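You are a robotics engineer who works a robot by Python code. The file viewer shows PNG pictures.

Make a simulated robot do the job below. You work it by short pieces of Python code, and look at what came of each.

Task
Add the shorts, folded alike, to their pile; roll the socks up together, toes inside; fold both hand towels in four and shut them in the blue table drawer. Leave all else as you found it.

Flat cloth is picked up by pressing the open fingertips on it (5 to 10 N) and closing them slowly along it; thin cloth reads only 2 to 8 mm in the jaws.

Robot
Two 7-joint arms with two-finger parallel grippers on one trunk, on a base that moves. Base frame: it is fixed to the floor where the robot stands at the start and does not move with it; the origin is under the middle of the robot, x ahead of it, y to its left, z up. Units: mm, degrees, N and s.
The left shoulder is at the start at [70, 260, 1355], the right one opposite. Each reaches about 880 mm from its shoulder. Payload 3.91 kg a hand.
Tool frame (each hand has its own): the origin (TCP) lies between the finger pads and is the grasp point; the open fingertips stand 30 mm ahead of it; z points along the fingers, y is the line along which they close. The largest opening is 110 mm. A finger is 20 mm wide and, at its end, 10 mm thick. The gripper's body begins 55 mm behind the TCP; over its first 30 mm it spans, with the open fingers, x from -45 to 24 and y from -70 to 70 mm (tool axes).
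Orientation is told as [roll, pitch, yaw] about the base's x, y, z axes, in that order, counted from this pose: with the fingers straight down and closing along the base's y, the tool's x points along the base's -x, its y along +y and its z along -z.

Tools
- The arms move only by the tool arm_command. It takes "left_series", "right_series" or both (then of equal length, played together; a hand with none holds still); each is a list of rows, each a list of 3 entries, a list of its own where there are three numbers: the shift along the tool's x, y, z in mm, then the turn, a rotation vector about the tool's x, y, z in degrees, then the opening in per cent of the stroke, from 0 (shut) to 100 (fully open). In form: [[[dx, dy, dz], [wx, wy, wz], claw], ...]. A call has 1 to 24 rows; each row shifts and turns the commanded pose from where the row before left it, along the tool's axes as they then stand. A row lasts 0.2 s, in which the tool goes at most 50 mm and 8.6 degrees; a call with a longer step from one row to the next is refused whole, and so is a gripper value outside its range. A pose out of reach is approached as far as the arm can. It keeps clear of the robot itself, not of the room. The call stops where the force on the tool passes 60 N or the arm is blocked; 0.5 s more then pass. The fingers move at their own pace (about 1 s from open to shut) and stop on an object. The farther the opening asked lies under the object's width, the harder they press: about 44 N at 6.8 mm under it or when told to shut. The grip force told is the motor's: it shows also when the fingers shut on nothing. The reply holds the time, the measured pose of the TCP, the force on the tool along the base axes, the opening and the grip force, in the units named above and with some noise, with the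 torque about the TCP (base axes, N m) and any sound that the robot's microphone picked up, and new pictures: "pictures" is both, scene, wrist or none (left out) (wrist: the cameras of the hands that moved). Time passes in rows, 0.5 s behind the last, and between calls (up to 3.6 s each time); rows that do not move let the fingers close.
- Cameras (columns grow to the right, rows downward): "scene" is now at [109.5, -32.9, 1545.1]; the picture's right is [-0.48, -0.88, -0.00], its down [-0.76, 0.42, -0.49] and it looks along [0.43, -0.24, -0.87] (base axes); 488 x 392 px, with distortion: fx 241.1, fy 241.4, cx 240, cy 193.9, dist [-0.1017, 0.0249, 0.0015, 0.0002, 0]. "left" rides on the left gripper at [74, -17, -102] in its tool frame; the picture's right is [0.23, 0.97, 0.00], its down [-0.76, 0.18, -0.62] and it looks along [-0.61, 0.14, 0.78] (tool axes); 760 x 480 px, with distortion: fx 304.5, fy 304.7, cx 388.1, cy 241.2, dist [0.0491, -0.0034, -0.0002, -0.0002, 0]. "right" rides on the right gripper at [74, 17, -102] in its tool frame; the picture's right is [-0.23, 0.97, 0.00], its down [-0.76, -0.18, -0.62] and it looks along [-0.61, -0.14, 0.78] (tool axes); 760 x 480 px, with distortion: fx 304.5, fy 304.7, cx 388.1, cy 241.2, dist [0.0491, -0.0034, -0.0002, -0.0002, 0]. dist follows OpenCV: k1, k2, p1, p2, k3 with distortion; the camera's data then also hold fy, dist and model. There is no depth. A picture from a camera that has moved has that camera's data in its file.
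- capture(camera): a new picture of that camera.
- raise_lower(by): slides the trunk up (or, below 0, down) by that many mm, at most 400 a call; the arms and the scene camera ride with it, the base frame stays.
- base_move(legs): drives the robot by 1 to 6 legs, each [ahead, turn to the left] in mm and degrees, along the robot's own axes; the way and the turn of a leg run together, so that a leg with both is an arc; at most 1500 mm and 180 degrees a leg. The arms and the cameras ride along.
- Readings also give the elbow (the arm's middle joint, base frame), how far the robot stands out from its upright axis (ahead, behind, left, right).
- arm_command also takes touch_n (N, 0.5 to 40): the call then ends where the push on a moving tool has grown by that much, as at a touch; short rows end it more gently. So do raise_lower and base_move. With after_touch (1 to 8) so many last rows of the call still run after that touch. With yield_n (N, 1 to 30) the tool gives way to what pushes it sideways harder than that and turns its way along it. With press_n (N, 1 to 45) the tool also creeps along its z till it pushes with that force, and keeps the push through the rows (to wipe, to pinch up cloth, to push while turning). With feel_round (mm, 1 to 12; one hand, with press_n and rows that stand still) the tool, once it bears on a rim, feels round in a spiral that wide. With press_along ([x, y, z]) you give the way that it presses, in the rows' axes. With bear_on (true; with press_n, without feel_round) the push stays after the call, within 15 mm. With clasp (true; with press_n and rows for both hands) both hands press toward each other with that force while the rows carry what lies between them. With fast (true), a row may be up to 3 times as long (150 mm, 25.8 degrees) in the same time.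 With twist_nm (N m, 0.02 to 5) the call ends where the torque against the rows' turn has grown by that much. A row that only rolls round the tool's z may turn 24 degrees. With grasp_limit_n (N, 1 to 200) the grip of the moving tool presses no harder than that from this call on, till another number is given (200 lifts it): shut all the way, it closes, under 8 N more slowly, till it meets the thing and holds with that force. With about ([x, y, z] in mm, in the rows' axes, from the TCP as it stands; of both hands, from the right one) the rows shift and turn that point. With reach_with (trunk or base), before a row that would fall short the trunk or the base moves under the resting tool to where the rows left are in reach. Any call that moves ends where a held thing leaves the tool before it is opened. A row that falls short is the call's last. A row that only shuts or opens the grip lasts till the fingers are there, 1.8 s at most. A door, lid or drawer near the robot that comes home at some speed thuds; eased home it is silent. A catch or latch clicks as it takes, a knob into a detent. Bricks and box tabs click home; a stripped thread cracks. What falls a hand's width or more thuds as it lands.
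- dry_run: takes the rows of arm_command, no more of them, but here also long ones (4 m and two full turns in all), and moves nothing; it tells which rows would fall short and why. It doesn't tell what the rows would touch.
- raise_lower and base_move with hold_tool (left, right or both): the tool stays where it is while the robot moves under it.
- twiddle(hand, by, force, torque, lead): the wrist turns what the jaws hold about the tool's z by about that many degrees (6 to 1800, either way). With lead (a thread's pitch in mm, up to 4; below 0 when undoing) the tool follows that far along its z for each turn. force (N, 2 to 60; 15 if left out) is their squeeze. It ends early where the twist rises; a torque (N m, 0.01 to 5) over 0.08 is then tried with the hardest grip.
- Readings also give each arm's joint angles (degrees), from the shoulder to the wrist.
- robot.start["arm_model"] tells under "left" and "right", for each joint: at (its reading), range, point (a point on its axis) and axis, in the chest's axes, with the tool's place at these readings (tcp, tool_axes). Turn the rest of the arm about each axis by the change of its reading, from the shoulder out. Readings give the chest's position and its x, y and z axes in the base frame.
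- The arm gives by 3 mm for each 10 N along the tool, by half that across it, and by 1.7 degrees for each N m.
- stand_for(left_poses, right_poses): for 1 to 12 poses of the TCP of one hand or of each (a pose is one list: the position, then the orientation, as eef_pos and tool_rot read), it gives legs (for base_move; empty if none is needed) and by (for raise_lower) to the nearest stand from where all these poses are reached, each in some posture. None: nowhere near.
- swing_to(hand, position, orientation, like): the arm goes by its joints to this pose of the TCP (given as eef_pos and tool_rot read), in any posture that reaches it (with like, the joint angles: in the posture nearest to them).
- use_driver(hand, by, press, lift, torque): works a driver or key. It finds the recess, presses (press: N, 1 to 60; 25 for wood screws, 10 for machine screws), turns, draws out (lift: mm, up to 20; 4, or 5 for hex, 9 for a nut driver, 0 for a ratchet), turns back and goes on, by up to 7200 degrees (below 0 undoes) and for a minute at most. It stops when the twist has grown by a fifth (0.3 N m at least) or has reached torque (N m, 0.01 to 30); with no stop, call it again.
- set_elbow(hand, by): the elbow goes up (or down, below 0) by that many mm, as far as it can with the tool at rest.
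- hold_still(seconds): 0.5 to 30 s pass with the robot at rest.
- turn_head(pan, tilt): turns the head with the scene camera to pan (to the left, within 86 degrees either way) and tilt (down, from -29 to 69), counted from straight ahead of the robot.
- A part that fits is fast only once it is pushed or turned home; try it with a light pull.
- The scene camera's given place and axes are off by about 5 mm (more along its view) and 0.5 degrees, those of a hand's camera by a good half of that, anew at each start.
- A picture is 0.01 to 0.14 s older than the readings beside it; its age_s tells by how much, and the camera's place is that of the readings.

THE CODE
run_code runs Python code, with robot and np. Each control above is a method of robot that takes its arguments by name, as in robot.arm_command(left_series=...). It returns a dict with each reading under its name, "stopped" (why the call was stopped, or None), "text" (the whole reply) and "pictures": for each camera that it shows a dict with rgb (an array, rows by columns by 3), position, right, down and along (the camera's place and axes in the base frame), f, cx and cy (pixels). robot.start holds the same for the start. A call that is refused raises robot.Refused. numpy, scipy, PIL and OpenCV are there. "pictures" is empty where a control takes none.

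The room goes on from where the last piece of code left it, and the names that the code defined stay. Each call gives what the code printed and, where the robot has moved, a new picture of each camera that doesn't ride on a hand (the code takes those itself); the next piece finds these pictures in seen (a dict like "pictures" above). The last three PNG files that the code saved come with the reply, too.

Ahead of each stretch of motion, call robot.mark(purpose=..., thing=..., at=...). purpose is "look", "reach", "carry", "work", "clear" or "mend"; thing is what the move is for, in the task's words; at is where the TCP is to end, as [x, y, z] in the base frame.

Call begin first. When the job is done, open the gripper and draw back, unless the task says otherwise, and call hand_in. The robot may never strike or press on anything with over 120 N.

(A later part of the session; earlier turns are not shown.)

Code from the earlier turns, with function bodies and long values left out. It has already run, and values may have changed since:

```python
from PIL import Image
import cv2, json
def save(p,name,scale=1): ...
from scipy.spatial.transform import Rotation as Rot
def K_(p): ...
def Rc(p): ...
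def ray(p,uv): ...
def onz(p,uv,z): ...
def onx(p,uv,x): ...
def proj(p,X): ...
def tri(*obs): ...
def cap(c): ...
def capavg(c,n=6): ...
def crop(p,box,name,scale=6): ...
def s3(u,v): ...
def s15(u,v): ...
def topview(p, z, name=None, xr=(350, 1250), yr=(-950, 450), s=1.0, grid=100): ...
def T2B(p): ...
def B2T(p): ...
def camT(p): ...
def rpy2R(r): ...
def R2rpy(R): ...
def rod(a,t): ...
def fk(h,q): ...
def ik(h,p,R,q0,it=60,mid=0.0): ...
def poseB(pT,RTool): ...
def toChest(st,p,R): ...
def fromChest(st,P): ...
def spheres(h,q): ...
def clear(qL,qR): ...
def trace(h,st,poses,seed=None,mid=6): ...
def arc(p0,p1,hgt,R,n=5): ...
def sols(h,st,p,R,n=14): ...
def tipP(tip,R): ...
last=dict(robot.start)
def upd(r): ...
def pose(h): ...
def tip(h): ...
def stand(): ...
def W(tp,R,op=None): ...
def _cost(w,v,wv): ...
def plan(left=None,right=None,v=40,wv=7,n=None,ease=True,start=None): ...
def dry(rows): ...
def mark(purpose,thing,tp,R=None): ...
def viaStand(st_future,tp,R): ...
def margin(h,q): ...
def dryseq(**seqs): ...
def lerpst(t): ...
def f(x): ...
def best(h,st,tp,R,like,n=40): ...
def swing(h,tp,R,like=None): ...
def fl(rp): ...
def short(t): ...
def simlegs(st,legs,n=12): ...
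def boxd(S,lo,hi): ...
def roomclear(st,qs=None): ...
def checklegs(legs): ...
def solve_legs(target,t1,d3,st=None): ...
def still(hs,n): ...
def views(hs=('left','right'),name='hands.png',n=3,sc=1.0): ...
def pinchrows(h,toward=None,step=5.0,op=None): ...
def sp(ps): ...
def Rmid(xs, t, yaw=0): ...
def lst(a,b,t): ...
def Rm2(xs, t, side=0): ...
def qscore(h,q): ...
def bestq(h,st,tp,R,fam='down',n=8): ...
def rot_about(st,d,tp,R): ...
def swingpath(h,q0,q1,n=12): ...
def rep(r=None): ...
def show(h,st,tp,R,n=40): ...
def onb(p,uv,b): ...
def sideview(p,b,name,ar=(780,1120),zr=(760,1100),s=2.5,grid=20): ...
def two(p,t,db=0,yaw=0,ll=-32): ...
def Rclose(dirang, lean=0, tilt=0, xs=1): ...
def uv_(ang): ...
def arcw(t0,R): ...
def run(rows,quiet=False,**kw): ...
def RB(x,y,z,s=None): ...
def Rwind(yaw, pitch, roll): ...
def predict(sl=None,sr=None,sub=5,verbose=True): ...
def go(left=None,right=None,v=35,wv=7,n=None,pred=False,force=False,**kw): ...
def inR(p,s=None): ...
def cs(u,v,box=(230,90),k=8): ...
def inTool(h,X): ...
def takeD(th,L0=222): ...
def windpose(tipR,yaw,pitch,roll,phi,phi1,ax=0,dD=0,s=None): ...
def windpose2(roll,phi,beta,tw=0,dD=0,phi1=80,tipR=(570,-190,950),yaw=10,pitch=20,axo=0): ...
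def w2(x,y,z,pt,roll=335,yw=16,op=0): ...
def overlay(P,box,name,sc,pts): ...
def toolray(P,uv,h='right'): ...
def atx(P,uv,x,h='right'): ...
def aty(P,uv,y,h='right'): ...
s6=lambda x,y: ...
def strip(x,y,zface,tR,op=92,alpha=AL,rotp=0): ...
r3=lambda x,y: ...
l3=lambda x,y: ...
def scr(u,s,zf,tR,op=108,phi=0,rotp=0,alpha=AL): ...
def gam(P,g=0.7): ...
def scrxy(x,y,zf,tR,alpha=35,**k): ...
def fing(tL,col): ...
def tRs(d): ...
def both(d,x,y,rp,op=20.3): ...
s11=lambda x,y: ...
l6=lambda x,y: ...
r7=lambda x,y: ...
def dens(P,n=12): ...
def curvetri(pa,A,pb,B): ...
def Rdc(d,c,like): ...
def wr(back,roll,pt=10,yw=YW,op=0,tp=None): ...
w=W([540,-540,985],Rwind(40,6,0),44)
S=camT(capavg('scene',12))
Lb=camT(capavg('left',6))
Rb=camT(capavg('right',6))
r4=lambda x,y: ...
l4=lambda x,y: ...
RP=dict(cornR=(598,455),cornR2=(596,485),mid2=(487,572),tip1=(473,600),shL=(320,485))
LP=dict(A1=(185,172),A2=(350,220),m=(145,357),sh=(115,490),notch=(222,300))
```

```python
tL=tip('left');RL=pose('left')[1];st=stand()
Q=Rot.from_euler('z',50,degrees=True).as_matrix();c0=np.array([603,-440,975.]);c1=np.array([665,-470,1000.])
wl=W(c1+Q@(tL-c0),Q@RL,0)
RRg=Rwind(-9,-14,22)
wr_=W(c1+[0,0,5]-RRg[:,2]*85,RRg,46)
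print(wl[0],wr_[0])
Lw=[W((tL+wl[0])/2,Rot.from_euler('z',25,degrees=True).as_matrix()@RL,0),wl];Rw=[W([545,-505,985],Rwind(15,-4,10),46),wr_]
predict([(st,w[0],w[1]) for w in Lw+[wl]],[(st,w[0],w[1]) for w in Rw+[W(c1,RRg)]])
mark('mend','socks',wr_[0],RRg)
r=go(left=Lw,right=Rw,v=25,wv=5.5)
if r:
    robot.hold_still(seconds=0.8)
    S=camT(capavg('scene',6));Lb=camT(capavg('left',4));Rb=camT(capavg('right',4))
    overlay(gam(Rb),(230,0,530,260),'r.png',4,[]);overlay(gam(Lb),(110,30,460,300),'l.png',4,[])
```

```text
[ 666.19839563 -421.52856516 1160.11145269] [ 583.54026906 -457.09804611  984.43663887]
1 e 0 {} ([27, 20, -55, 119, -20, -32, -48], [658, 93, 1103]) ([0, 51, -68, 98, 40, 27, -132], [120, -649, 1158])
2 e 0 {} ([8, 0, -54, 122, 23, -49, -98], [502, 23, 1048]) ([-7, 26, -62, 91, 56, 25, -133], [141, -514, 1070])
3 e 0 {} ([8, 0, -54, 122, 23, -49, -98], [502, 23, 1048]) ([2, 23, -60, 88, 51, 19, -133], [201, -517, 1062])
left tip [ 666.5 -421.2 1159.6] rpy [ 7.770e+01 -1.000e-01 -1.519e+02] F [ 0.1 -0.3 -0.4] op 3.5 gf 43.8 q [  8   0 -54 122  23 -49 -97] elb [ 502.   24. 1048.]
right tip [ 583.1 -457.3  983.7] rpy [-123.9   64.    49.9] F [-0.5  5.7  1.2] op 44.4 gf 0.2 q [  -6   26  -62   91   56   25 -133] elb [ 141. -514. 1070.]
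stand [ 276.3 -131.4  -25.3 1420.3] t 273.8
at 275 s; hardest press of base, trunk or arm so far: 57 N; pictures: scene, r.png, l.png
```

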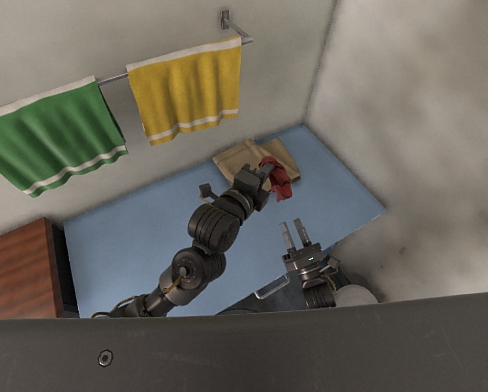

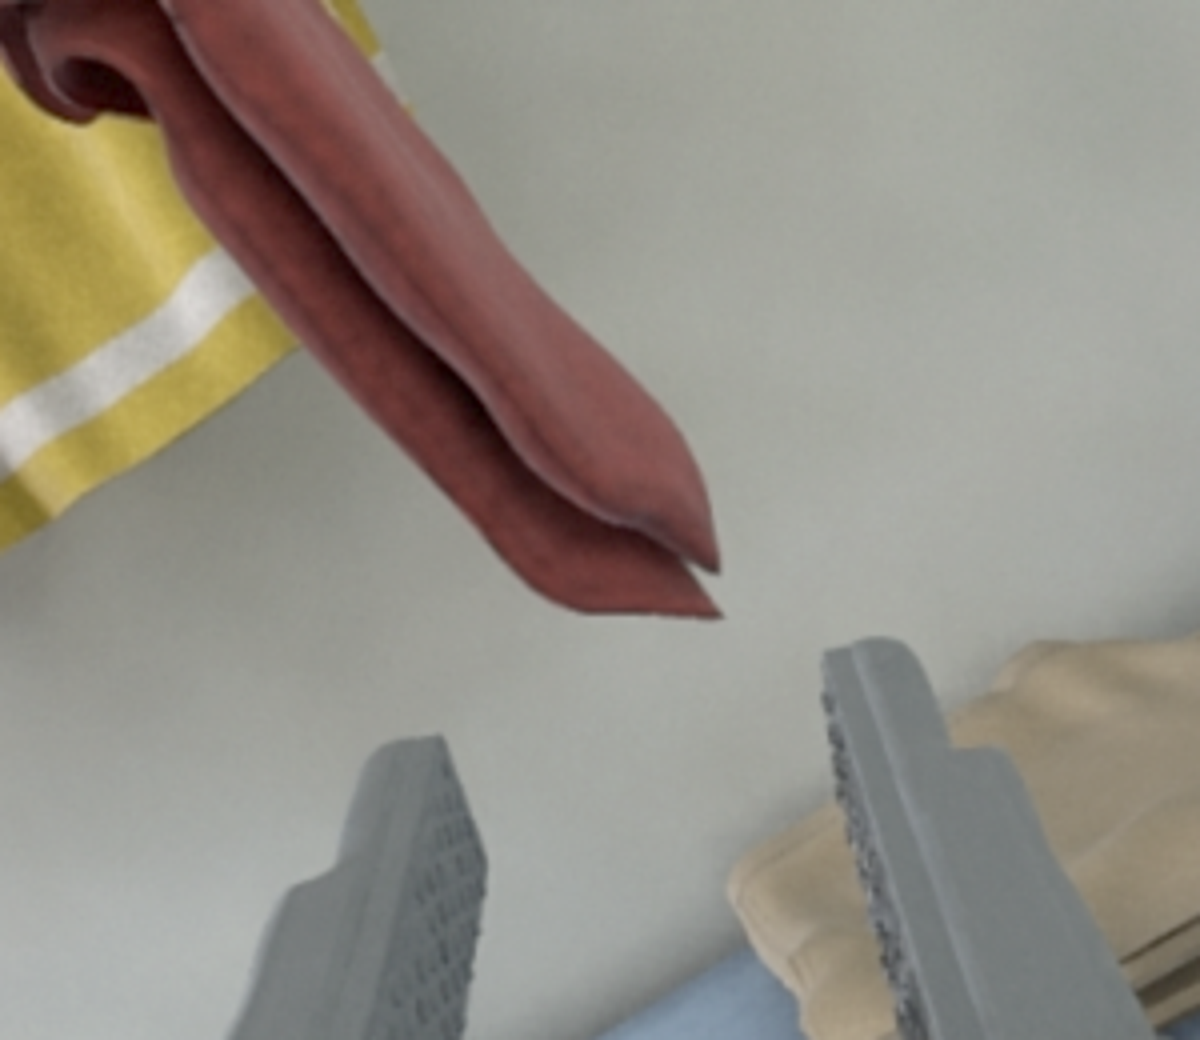

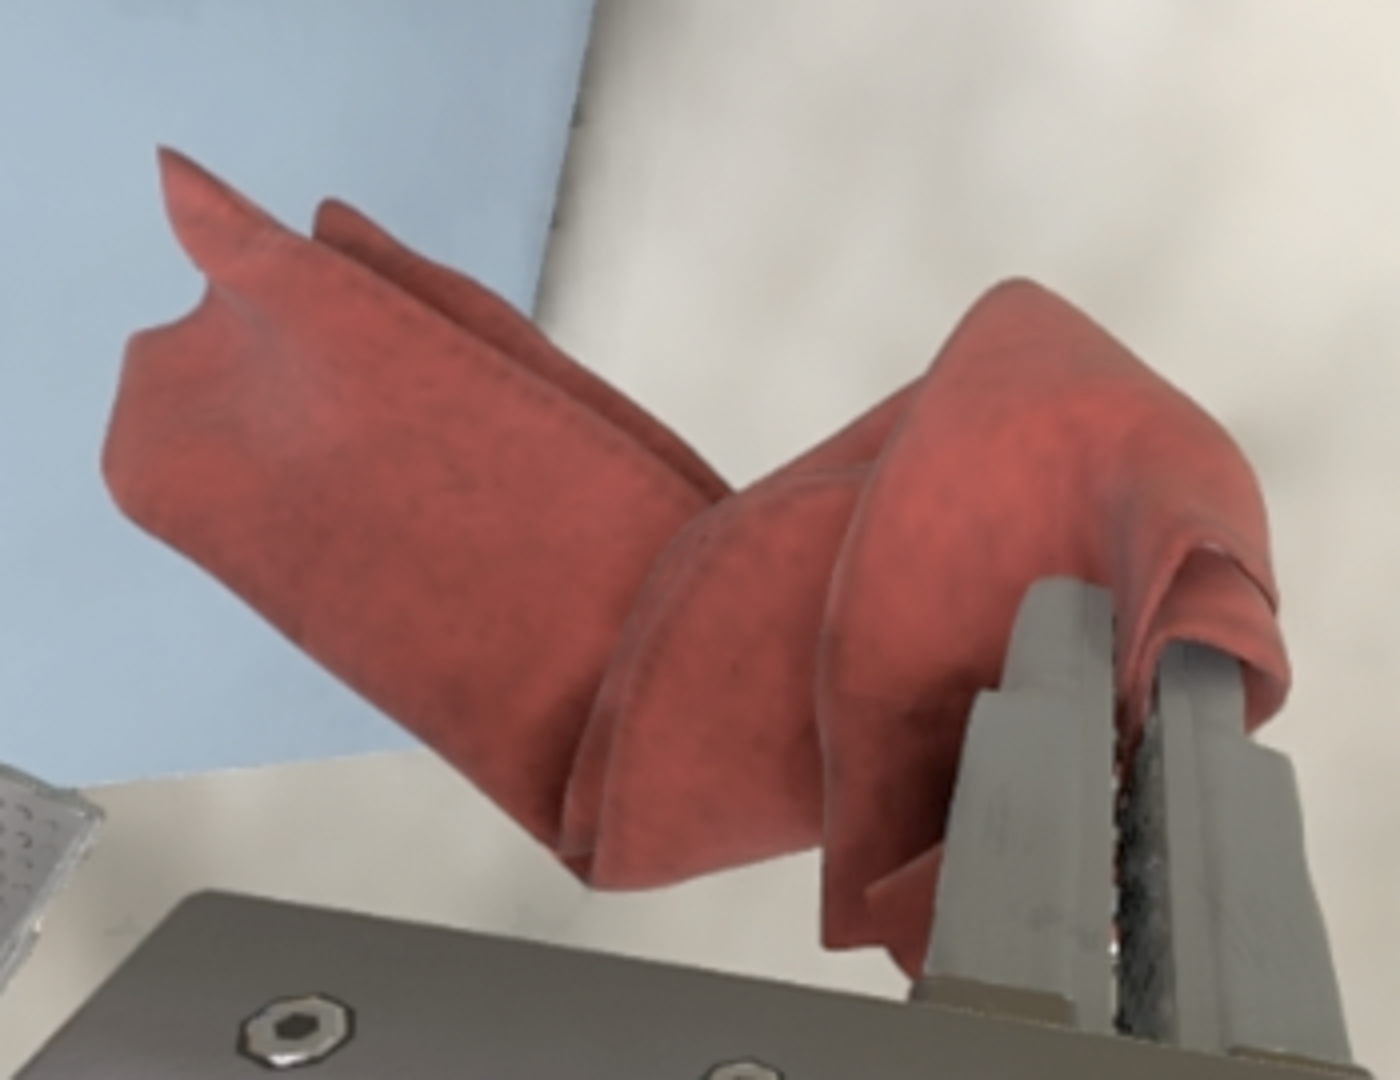

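```python
print('tip1',tri((Rb,r4(720,615)),(Lb,l4(130,335))))
print('edge 1');curvetri(Rb,[r4(*p) for p in((640,612),(560,603),(500,550),(420,460),(300,340),(190,200))],Lb,[l4(*p) for p in((130,335),(103,470),(125,515),(210,570),(400,720),(590,885))])
T_=lambda X:c1+Q@(np.array(X,float)-c0)
pts={'tip1':(596,-444,962),'tip2':(600,-443,967),'c1':(623,-459,974),'c2':(611,-473,986),'L0':(593,-414,984),'L1':(583,-403,1019),'L2':(578,-391,1051),'R1':(634,-445,994),'R1b':(632,-429,1050),'R2':(617,-463,1002),'R2b':(617,-445,1052)}
t=tip('right');R=pose('right')[1]
for k,X in pts.items(): print(k,T_(X).round(),(R.T@(T_(X)-t)).round(),((proj(Rb,T_(X))[0]+.5-[230,0])*4).round())
overlay(gam(S),(240,140,340,260),'s.png',9,[(T_(X),'yellow') for X in pts.values()])
```

```text
tip1 (array([ 665. , -475.9,  984.4]), [0.4, 0.4])
edge 1
[390. 152.] (array([ 647.3, -464.9,  994.1]), [0.0, 0.0]) 0.8333333333333334
[370. 150.] (array([ 644.9, -454.9, 1002.9]), [0.1, 0.1]) 1.0
[354. 137.] (array([ 638. , -452.5, 1014.9]), [0.2, 0.2]) 2.4166666666666665
[334. 114.] (array([ 632.7, -450.9, 1031.8]), [0.5, 0.5]) 3.25
[304.  84.] (array([ 627.2, -446.7, 1051.8]), [0.4, 0.4]) 3.75
[277.  50.] (array([ 618.9, -446.8, 1070.1]), [0.1, 0.1]) 4.333333333333333
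tip1 [ 664. -478.  987.] [-13.  14.  81.] [723. 594.]
tip2 [ 665. -474.  992.] [-10.   8.  83.] [690. 581.]
c1 [ 692. -467.  999.] [-14.  -3. 110.] [636. 561.]
c2 [ 695. -485. 1011.] [  2.  10. 118.] [679. 451.]
L0 [ 639. -461. 1009.] [ 8. -9. 60.] [566. 550.]
L1 [ 624. -462. 1044.] [ 44. -20.  54.] [415. 326.]
L2 [ 611. -458. 1076.] [ 75. -35.  50.] [202.  75.]
R1 [ 689. -449. 1019.] [ -1. -26. 109.] [505. 525.]
R1b [ 675. -441. 1075.] [ 50. -54. 108.] [259. 263.]
R2 [ 692. -474. 1027.] [ 14.  -6. 117.] [585. 409.]
R2b [ 678. -462. 1077.] [ 59. -34. 114.] [354. 170.]
at 275 s; hardest press of base, trunk or arm so far: 57 N; pictures: s.png
```

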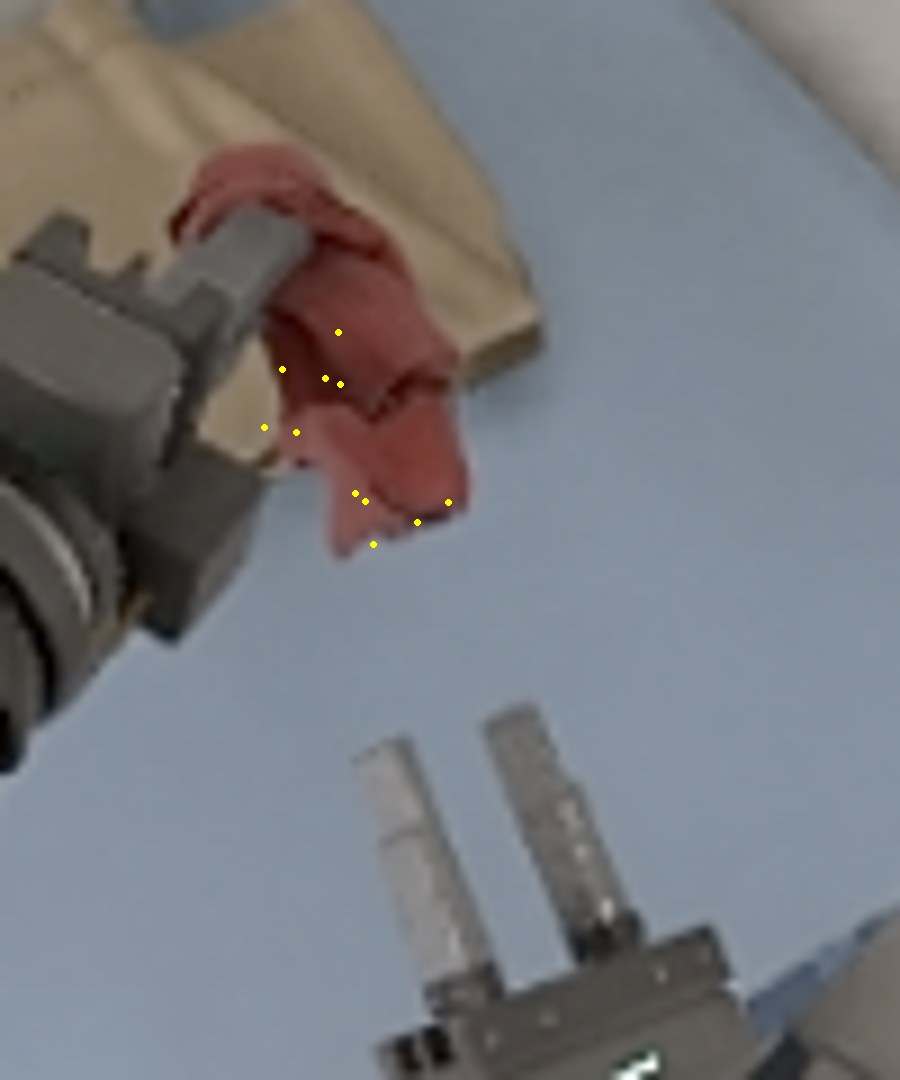

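```python
tG=t+R@np.array([4,2,96.]);RG=Rwind(-9,-19,4)
mark('mend','socks',tG,RG)
r=go(right=[W(tG-RG[:,2]*48,RG,52),W(tG,RG,46)],v=22,pred=True)
Lb=camT(capavg('left',2));Rb=camT(capavg('right',2))
overlay(gam(Rb),(230,0,530,260),'r.png',3,[]);overlay(gam(Lb),(80,30,460,300),'l.png',3,[])
```

```text
1 e 0 {} ([0, 23, -63, 84, 58, 27, -146], [189, -511, 1061])
2 e 0 {} ([5, 21, -63, 83, 55, 23, -147], [221, -516, 1060])
left tip [ 666.3 -421.3 1159.8] rpy [ 7.780e+01 -1.000e-01 -1.519e+02] F [ 0.4 -0.6 -0.4] op 3.5 gf 44.4 q [  8   0 -54 122  23 -49 -97] elb [ 502.   24. 1048.]
right tip [ 674.9 -475.1 1010.4] rpy [-168.9   70.8    2.8] F [-0.2  5.7  1.2] op 45.5 gf 0.1 q [   5   21  -62   83   55   23 -147] elb [ 221. -515. 1060.]
stand [ 276.3 -131.4  -25.3 1420.3] t 276.4
at 276 s; hardest press of base, trunk or arm so far: 57 N; pictures: scene, r.png, l.png
```

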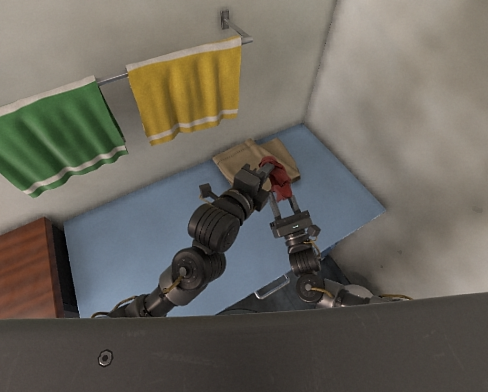

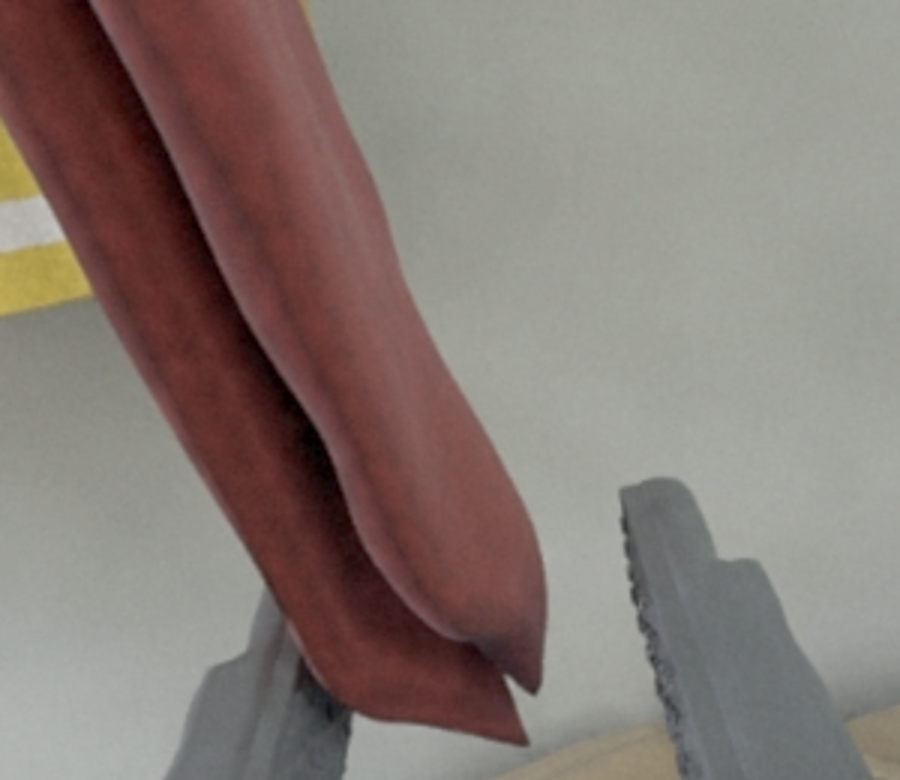

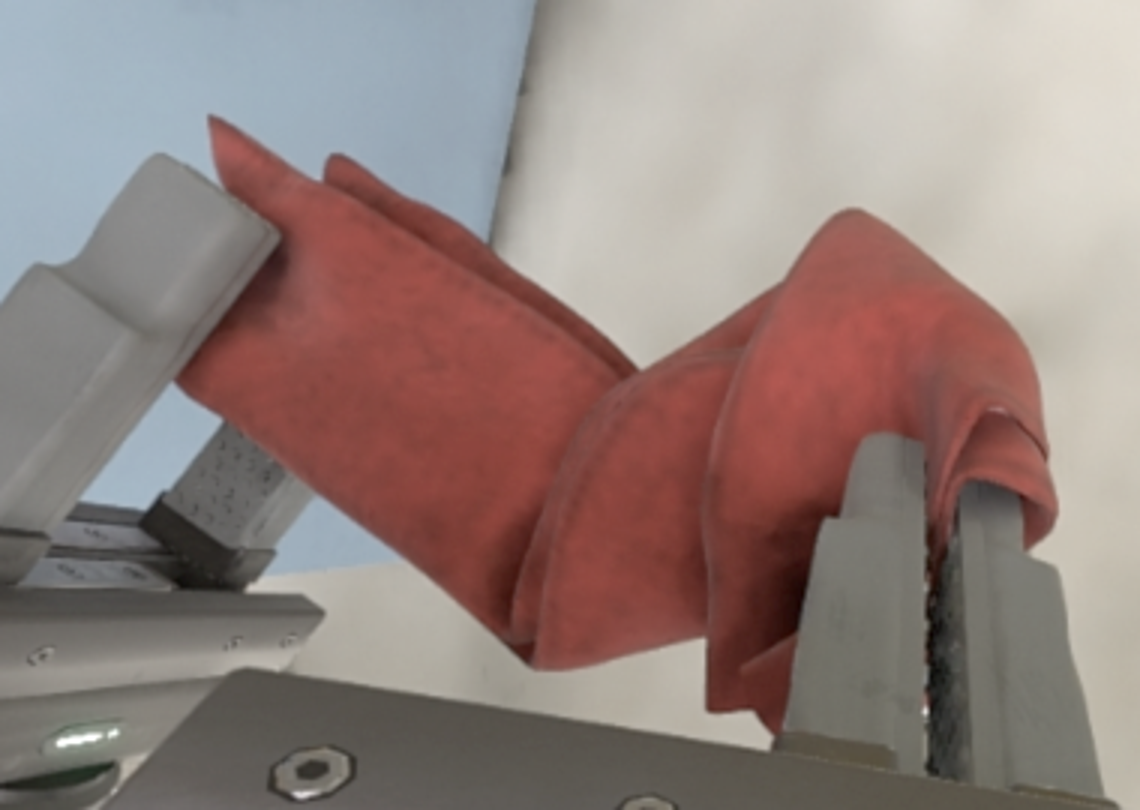

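```python
mark('mend','socks',tG,RG)
rows={'right':[[[0,-0.7,0],[0,0,0],o] for o in(28,14,0,0)]}
r=run(rows)
tR=tip('right');RR=pose('right')[1];tL=tip('left');RL=pose('left')[1]
if last['right_opening']>1.5:
    M=np.array([660,-490,1085.]);RM=Rwind(-6,0,10)
    Lw=[W(tR+[-15,125,135],Rwind(-76,12,-90),0),W((tR+M)/2+[-15,185,45],Rwind(-88,10,-90),0),W(M+[-12,165,-50],Rwind(-98,8,-90),0)]
    Rw=[W(tR*.75+M*.25,Rwind(-8,-14,5),0),W((tR+M)/2,Rwind(-7,-8,7),0),W(M,RM,0)]
    mark('mend','socks',Lw[-1][0],Lw[-1][1])
    r=go(left=Lw,right=Rw,v=26,pred=True)
    S=camT(capavg('scene',6));Lb,Rb=views(['left','right'],'hands.png',2)
    overlay(gam(S),(190,130,340,260),'s.png',7,[])
```

```text
left tip [ 666.4 -421.3 1159.8] rpy [ 7.780e+01 -1.000e-01 -1.519e+02] F [ 0.5 -0.6 -0.4] op 3.5 gf 43.8 q [  8   0 -54 122  23 -49 -97] elb [ 502.   24. 1048.]
right tip [ 675.  -472.9 1009.9] rpy [-168.5   70.8    3.2] F [-0.2  5.6  1.4] op 3.5 gf 44.2 q [   5   21  -62   83   55   23 -147] elb [ 221. -514. 1060.]
stand [ 276.3 -131.4  -25.3 1420.3] t 278.0
1 e 0 {} ([16, 26, -54, 130, -4, -40, -60], [613, 154, 1086]) ([5, 26, -64, 94, 52, 14, -150], [206, -545, 1072])
2 e 0 {} ([14, 39, -55, 124, -10, -15, -55], [629, 230, 1123]) ([5, 31, -64, 104, 49, 3, -152], [194, -572, 1086])
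3 e 0 {} ([19, 34, -59, 108, -16, 3, -58], [642, 194, 1115]) ([6, 38, -63, 119, 45, -14, -153], [184, -606, 1107])
left tip [ 647.8 -324.8 1035.2] rpy [ 81.7  -0.3 172.1] F [ 0.5 -0.9  0.5] op 3.5 gf 43.5 q [ 19  34 -59 107 -16   3 -58] elb [ 640.  194. 1115.]
right tip [ 659.  -489.3 1085.5] rpy [-93.   80.1  81.1] F [-0.7  5.   0.6] op 3.5 gf 44.0 q [   7   38  -64  118   46  -14 -152] elb [ 184. -607. 1107.]
stand [ 276.3 -131.4  -25.3 1420.2] t 280.6
at 281 s; hardest press of base, trunk or arm so far: 57 N; pictures: scene, hands.png, s.png
```

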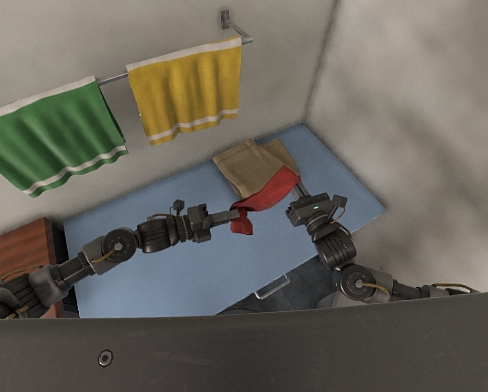

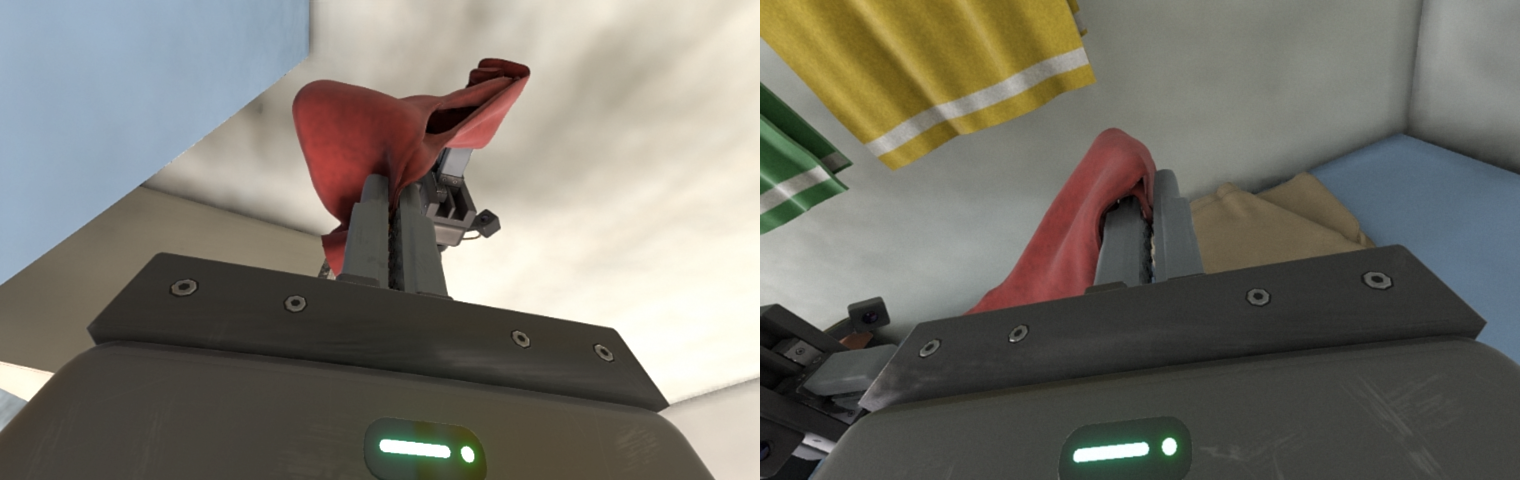

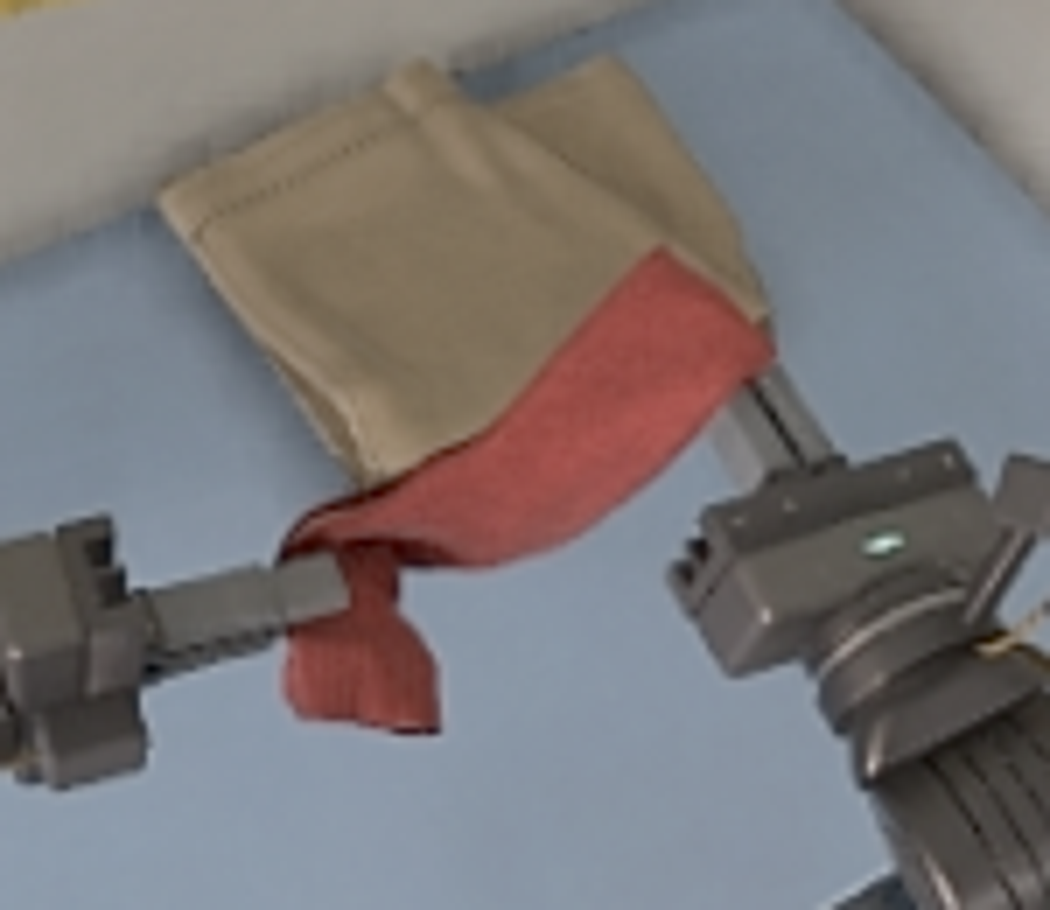

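```python
tL=tip('left');RL=pose('left')[1];M=tip('right')
R2_=Rwind(-102,8,-90)
Lw=[W(M+[-8,125,-95],Rwind(-100,12,-90),0),W(M+[-6,100,-120],Rwind(-100,14,-90),26),W(M+[10,150,-115],R2_,34),W(M+[35,200,-75],Rwind(-104,4,-90),34)]
mark('clear','socks',Lw[-1][0],Lw[-1][1])
r=go(left=Lw,v=22,pred=True)
robot.hold_still(seconds=1.5)
S=camT(capavg('scene',4));Lb,Rb=views(['left','right'],'hands.png',2)
overlay(gam(S),(220,130,340,250),'s.png',7,[])
```

```text
1 e 0 {} ([23, 27, -62, 97, -19, 4, -60], [649, 145, 1105])
2 e 0 {} ([25, 23, -63, 90, -19, 4, -62], [649, 115, 1099])
3 e 0 {} ([23, 29, -62, 89, -19, 17, -63], [651, 156, 1108])
4 e 0 {} ([23, 37, -59, 94, -21, 25, -60], [664, 200, 1133])
left tip [ 693.4 -289.6 1011.1] rpy [ 86.    0.2 165.8] F [ 0.6 -0.8  0.4] op 33.2 gf 0.0 q [ 23  37 -58  93 -21  25 -60] elb [ 664.  199. 1133.]
right tip [ 659.6 -489.3 1085.8] rpy [-90.2  79.9  83.9] F [-0.7  4.7  0.5] op 3.5 gf 44.2 q [   7   38  -64  119   46  -14 -152] elb [ 184. -607. 1108.]
stand [ 276.3 -131.4  -25.3 1420.2] t 283.9
at 287 s; hardest press of base, trunk or arm so far: 57 N; pictures: scene, hands.png, s.png
```

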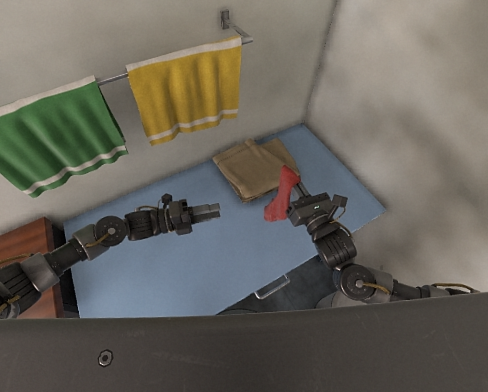

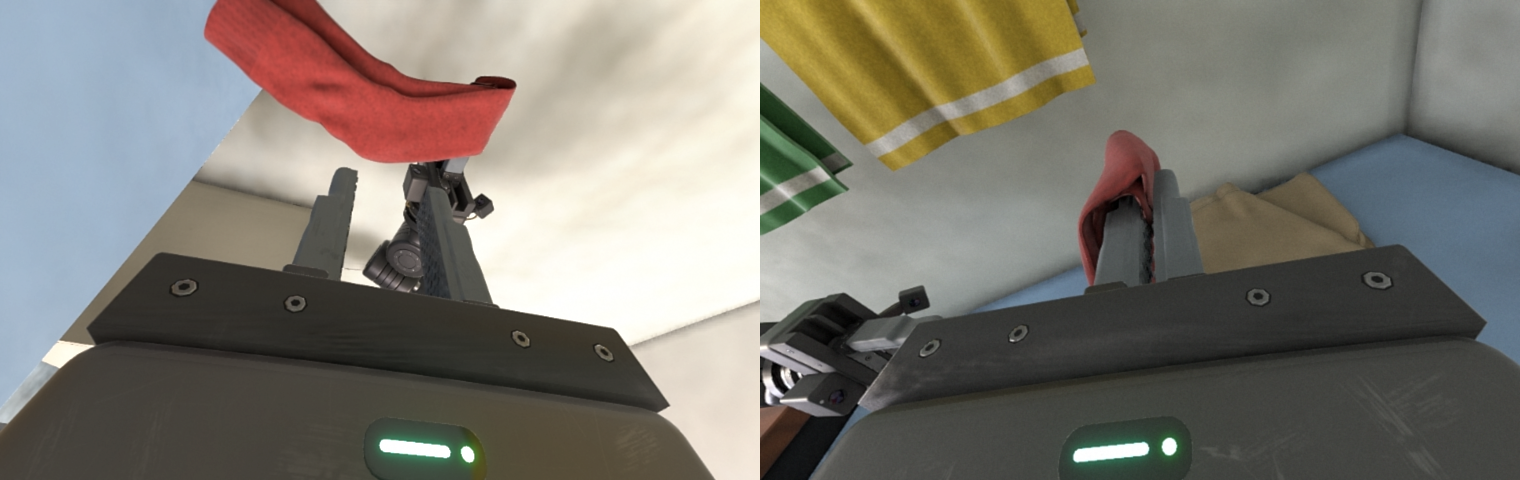

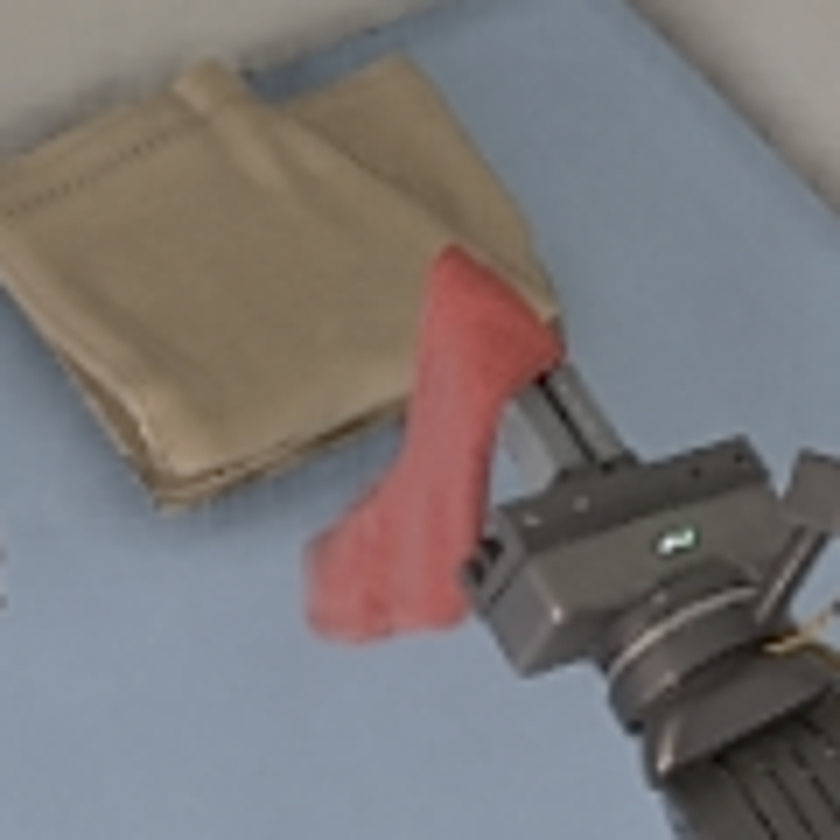

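```python
Lb=camT(capavg('left',3));S=camT(capavg('scene',6))
t=tip('right');R=Rwind(-6,0,0)
def rect(P,y,name,zr=(-110,90),xr=(40,-300),sc=3):
    zs=np.arange(zr[0],zr[1],1/sc);xs=np.arange(xr[0],xr[1],-1/sc)
    Z,X=np.meshgrid(zs,xs);Pw=t+X[...,None]*R[:,0]+y*R[:,1]+Z[...,None]*R[:,2]
    uv=proj(P,Pw.reshape(-1,3)).reshape(Z.shape+(2,)).astype(np.float32)
    im=cv2.remap(P['rgb'],uv[...,0],uv[...,1],cv2.INTER_CUBIC).copy()
    for z in range(-100,90,20):cv2.line(im,(int((z-zr[0])*sc),0),(int((z-zr[0])*sc),im.shape[0]),(255,255,0) if z==0 else (90,90,90),1)
    for x in range(0,xr[1],-50):cv2.line(im,(0,int((xr[0]-x)*sc)),(im.shape[1],int((xr[0]-x)*sc)),(255,255,0) if x==0 else (90,90,90),1)
    return im
Image.fromarray(np.hstack([rect(Lb,-20,''),rect(S,-20,'')])).save('a.png')
```

```text
at 287 s; hardest press of base, trunk or arm so far: 57 N; pictures: a.png
```

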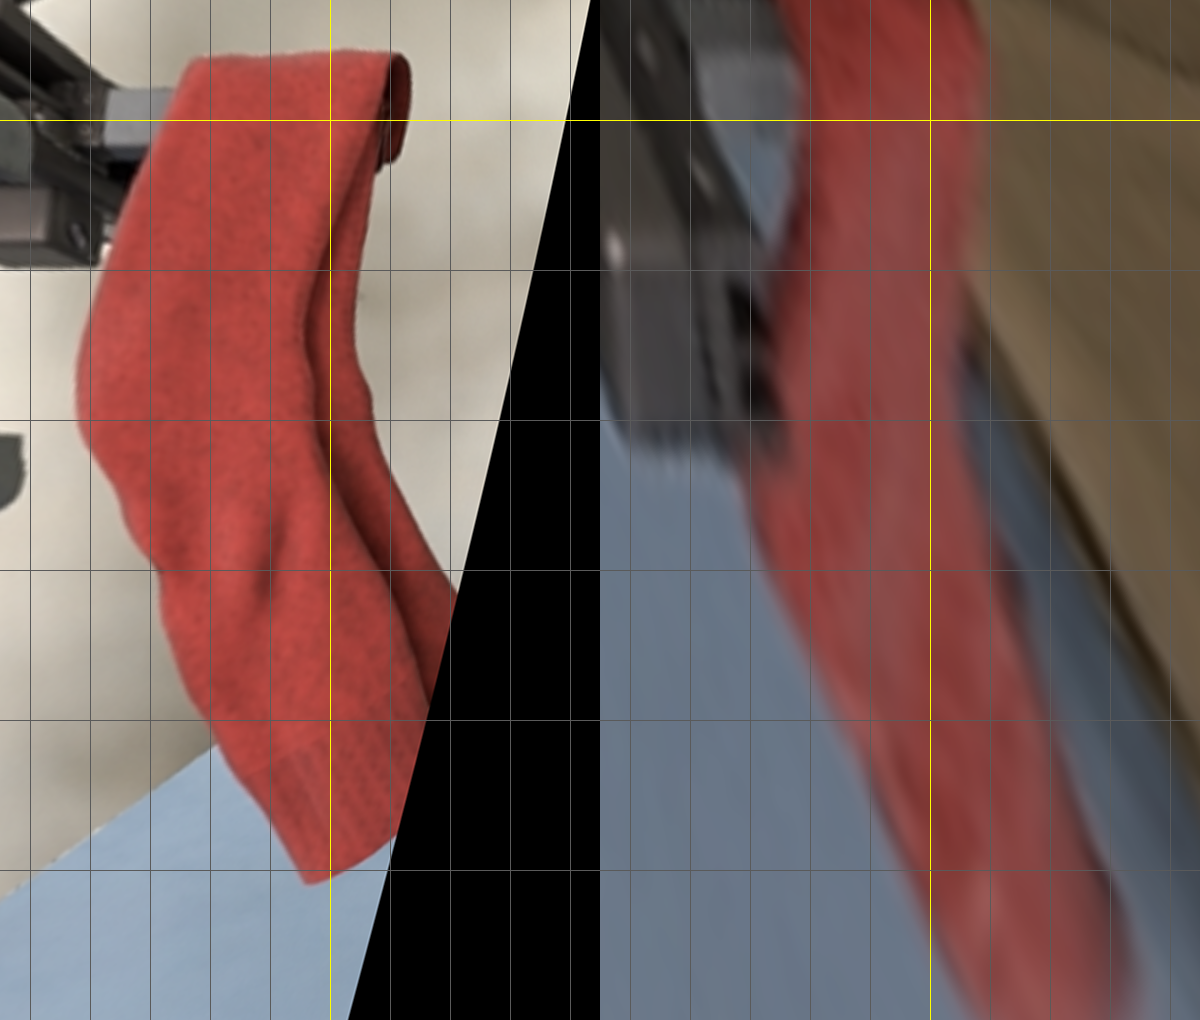

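```python
M=tip('right')
def wm(roll,pt,dz=0,yw=-6,da=0,db=0): return W(M+[da,db,dz],Rwind(yw,pt,roll),0)
Rw=[wm(18,14),wm(50,24,-5),wm(120,26,-20),wm(190,24,-40)]
mark('work','socks',Rw[-1][0],Rw[-1][1])
WMAX=16;rows=plan(right=Rw,v=25,wv=12);WMAX=8.5
predict(None,[(st,w[0],w[1]) for w in Rw+[wm(270,12,-60),wm(345,5,-80)]])
txt=dry(rows);print(len(rows['right']),short(txt))
if 'every' in txt:
    r=run(rows,fast=True)
    robot.hold_still(seconds=0.5)
    S=camT(capavg('scene',3));Lb,Rb=views(['left','right'],'hands.png',1)
    t=tip('right');R=Rwind(-6,24,0)
    Image.fromarray(np.hstack([rect(Lb,-25,'',xr=(50,-220)),rect(S,-25,'',xr=(50,-220))])).save('a.png')
```

```text
1 e 0 {} ([10, 40, -63, 128, 41, -37, -145], [197, -625, 1119])
2 e 0 {} ([15, 40, -62, 131, 35, -52, -108], [216, -639, 1128])
3 e 0 {} ([14, 40, -61, 129, 31, -53, -36], [214, -637, 1127])
4 e 0 {} ([9, 38, -57, 125, 31, -46, 32], [197, -618, 1114])
5 e 0 {} ([0, 34, -51, 116, 31, -23, 108], [165, -577, 1093])
6 e 0 {} ([-16, 9, -12, 109, -6, -5, 170], [137, -410, 1052])
17 every row is in reach
left tip [ 693.7 -289.7 1010.6] rpy [ 86.    0.2 165.8] F [ 0.7 -0.4  0.3] op 33.2 gf 0.1 q [ 23  37 -58  93 -21  25 -60] elb [ 664.  199. 1133.]
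right tip [ 660.  -489.4 1045.3] rpy [ 21.8 -64.1 -30. ] F [-0.6  3.7 -0.2] op 3.5 gf 43.9 q [  8  38 -56 125  29 -46  33] elb [ 194. -613. 1110.]
stand [ 276.3 -131.4  -25.3 1420.1] t 291.1
at 292 s; hardest press of base, trunk or arm so far: 57 N; pictures: scene, hands.png, a.png
```

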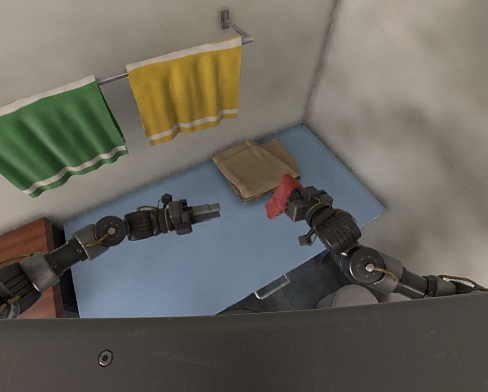

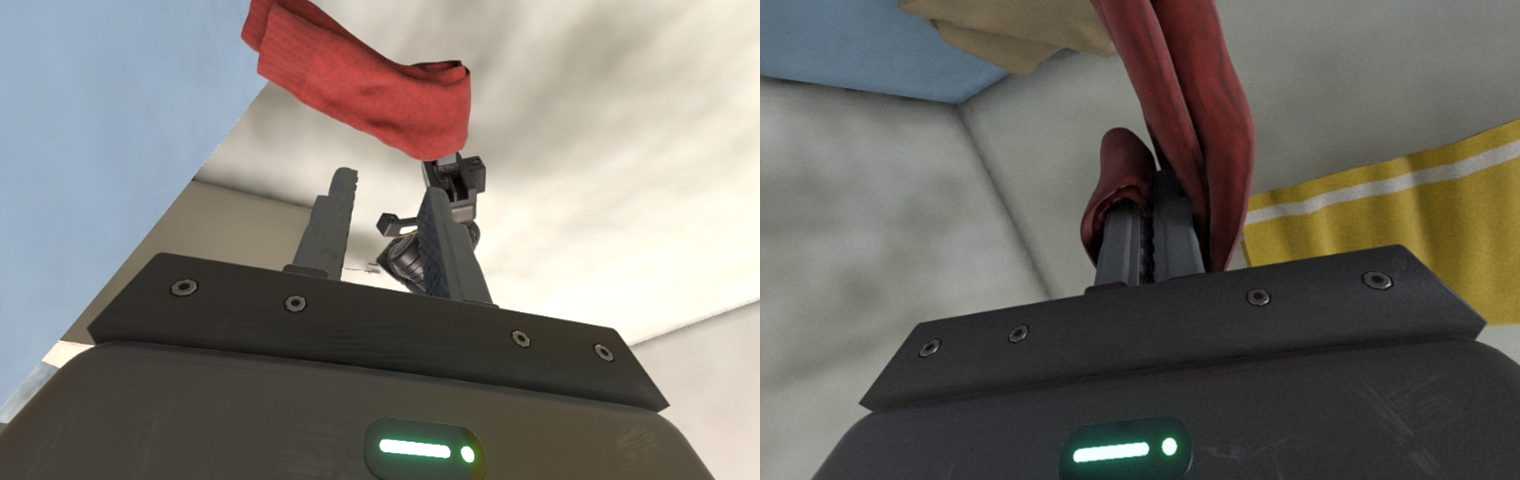

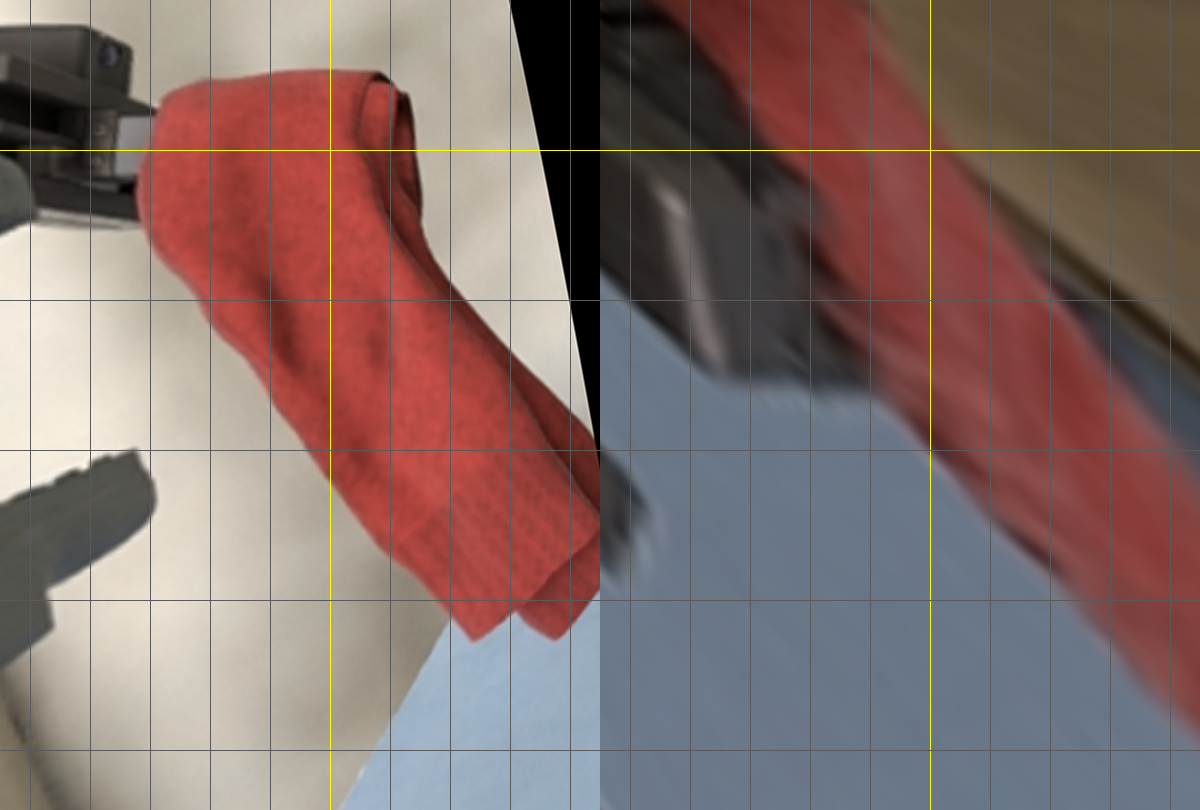

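```python
Rw=[wm(198,8,-45),wm(230,1,-55),wm(290,1,-75),wm(343,4,-95)]
mark('work','socks',Rw[-1][0],Rw[-1][1])
WMAX=16;rows=plan(right=Rw,v=25,wv=11);WMAX=8.5
predict(None,[(st,w[0],w[1]) for w in Rw])
txt=dry(rows);print(len(rows['right']),short(txt))
if 'every' in txt:
    r=run(rows,fast=True)
    robot.hold_still(seconds=0.5)
    S=camT(capavg('scene',3));Lb,Rb=views(['left','right'],'hands.png',1)
    t=tip('right');R=Rwind(-6,4,0)
    Image.fromarray(np.hstack([rect(Lb,-28,'',xr=(50,-160)),rect(S,-28,'',xr=(50,-160))])).save('a.png')
    overlay(gam(Rb),(250,80,530,320),'r.png',3,[])
```

```text
1 e 0 {} ([2, 35, -56, 116, 36, -19, 36], [170, -587, 1097])
2 e 0 {} ([-1, 32, -53, 110, 36, -6, 69], [162, -565, 1087])
3 e 0 {} ([-5, 28, -45, 106, 29, -2, 128], [152, -537, 1076])
4 e 0 {} ([-15, 12, -17, 105, 0, -1, 170], [136, -433, 1054])
16 every row is in reach
left tip [ 693.6 -289.9 1010.6] rpy [ 86.    0.2 165.8] F [ 0.2 -1.   0.3] op 33.2 gf 0.1 q [ 23  36 -58  93 -21  25 -60] elb [ 663.  198. 1133.]
right tip [ 659.2 -488.9  991.5] rpy [  77.1   72.4 -108.4] F [-0.6  4.8  0.2] op 3.5 gf 44.3 q [-13  17 -24 105   8  -1 173] elb [ 134. -459. 1058.]
stand [ 276.3 -131.4  -25.3 1420.8] t 296.1
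at 298 s; hardest press of base, trunk or arm so far: 57 N; pictures: scene, hands.png, a.png, r.png
```

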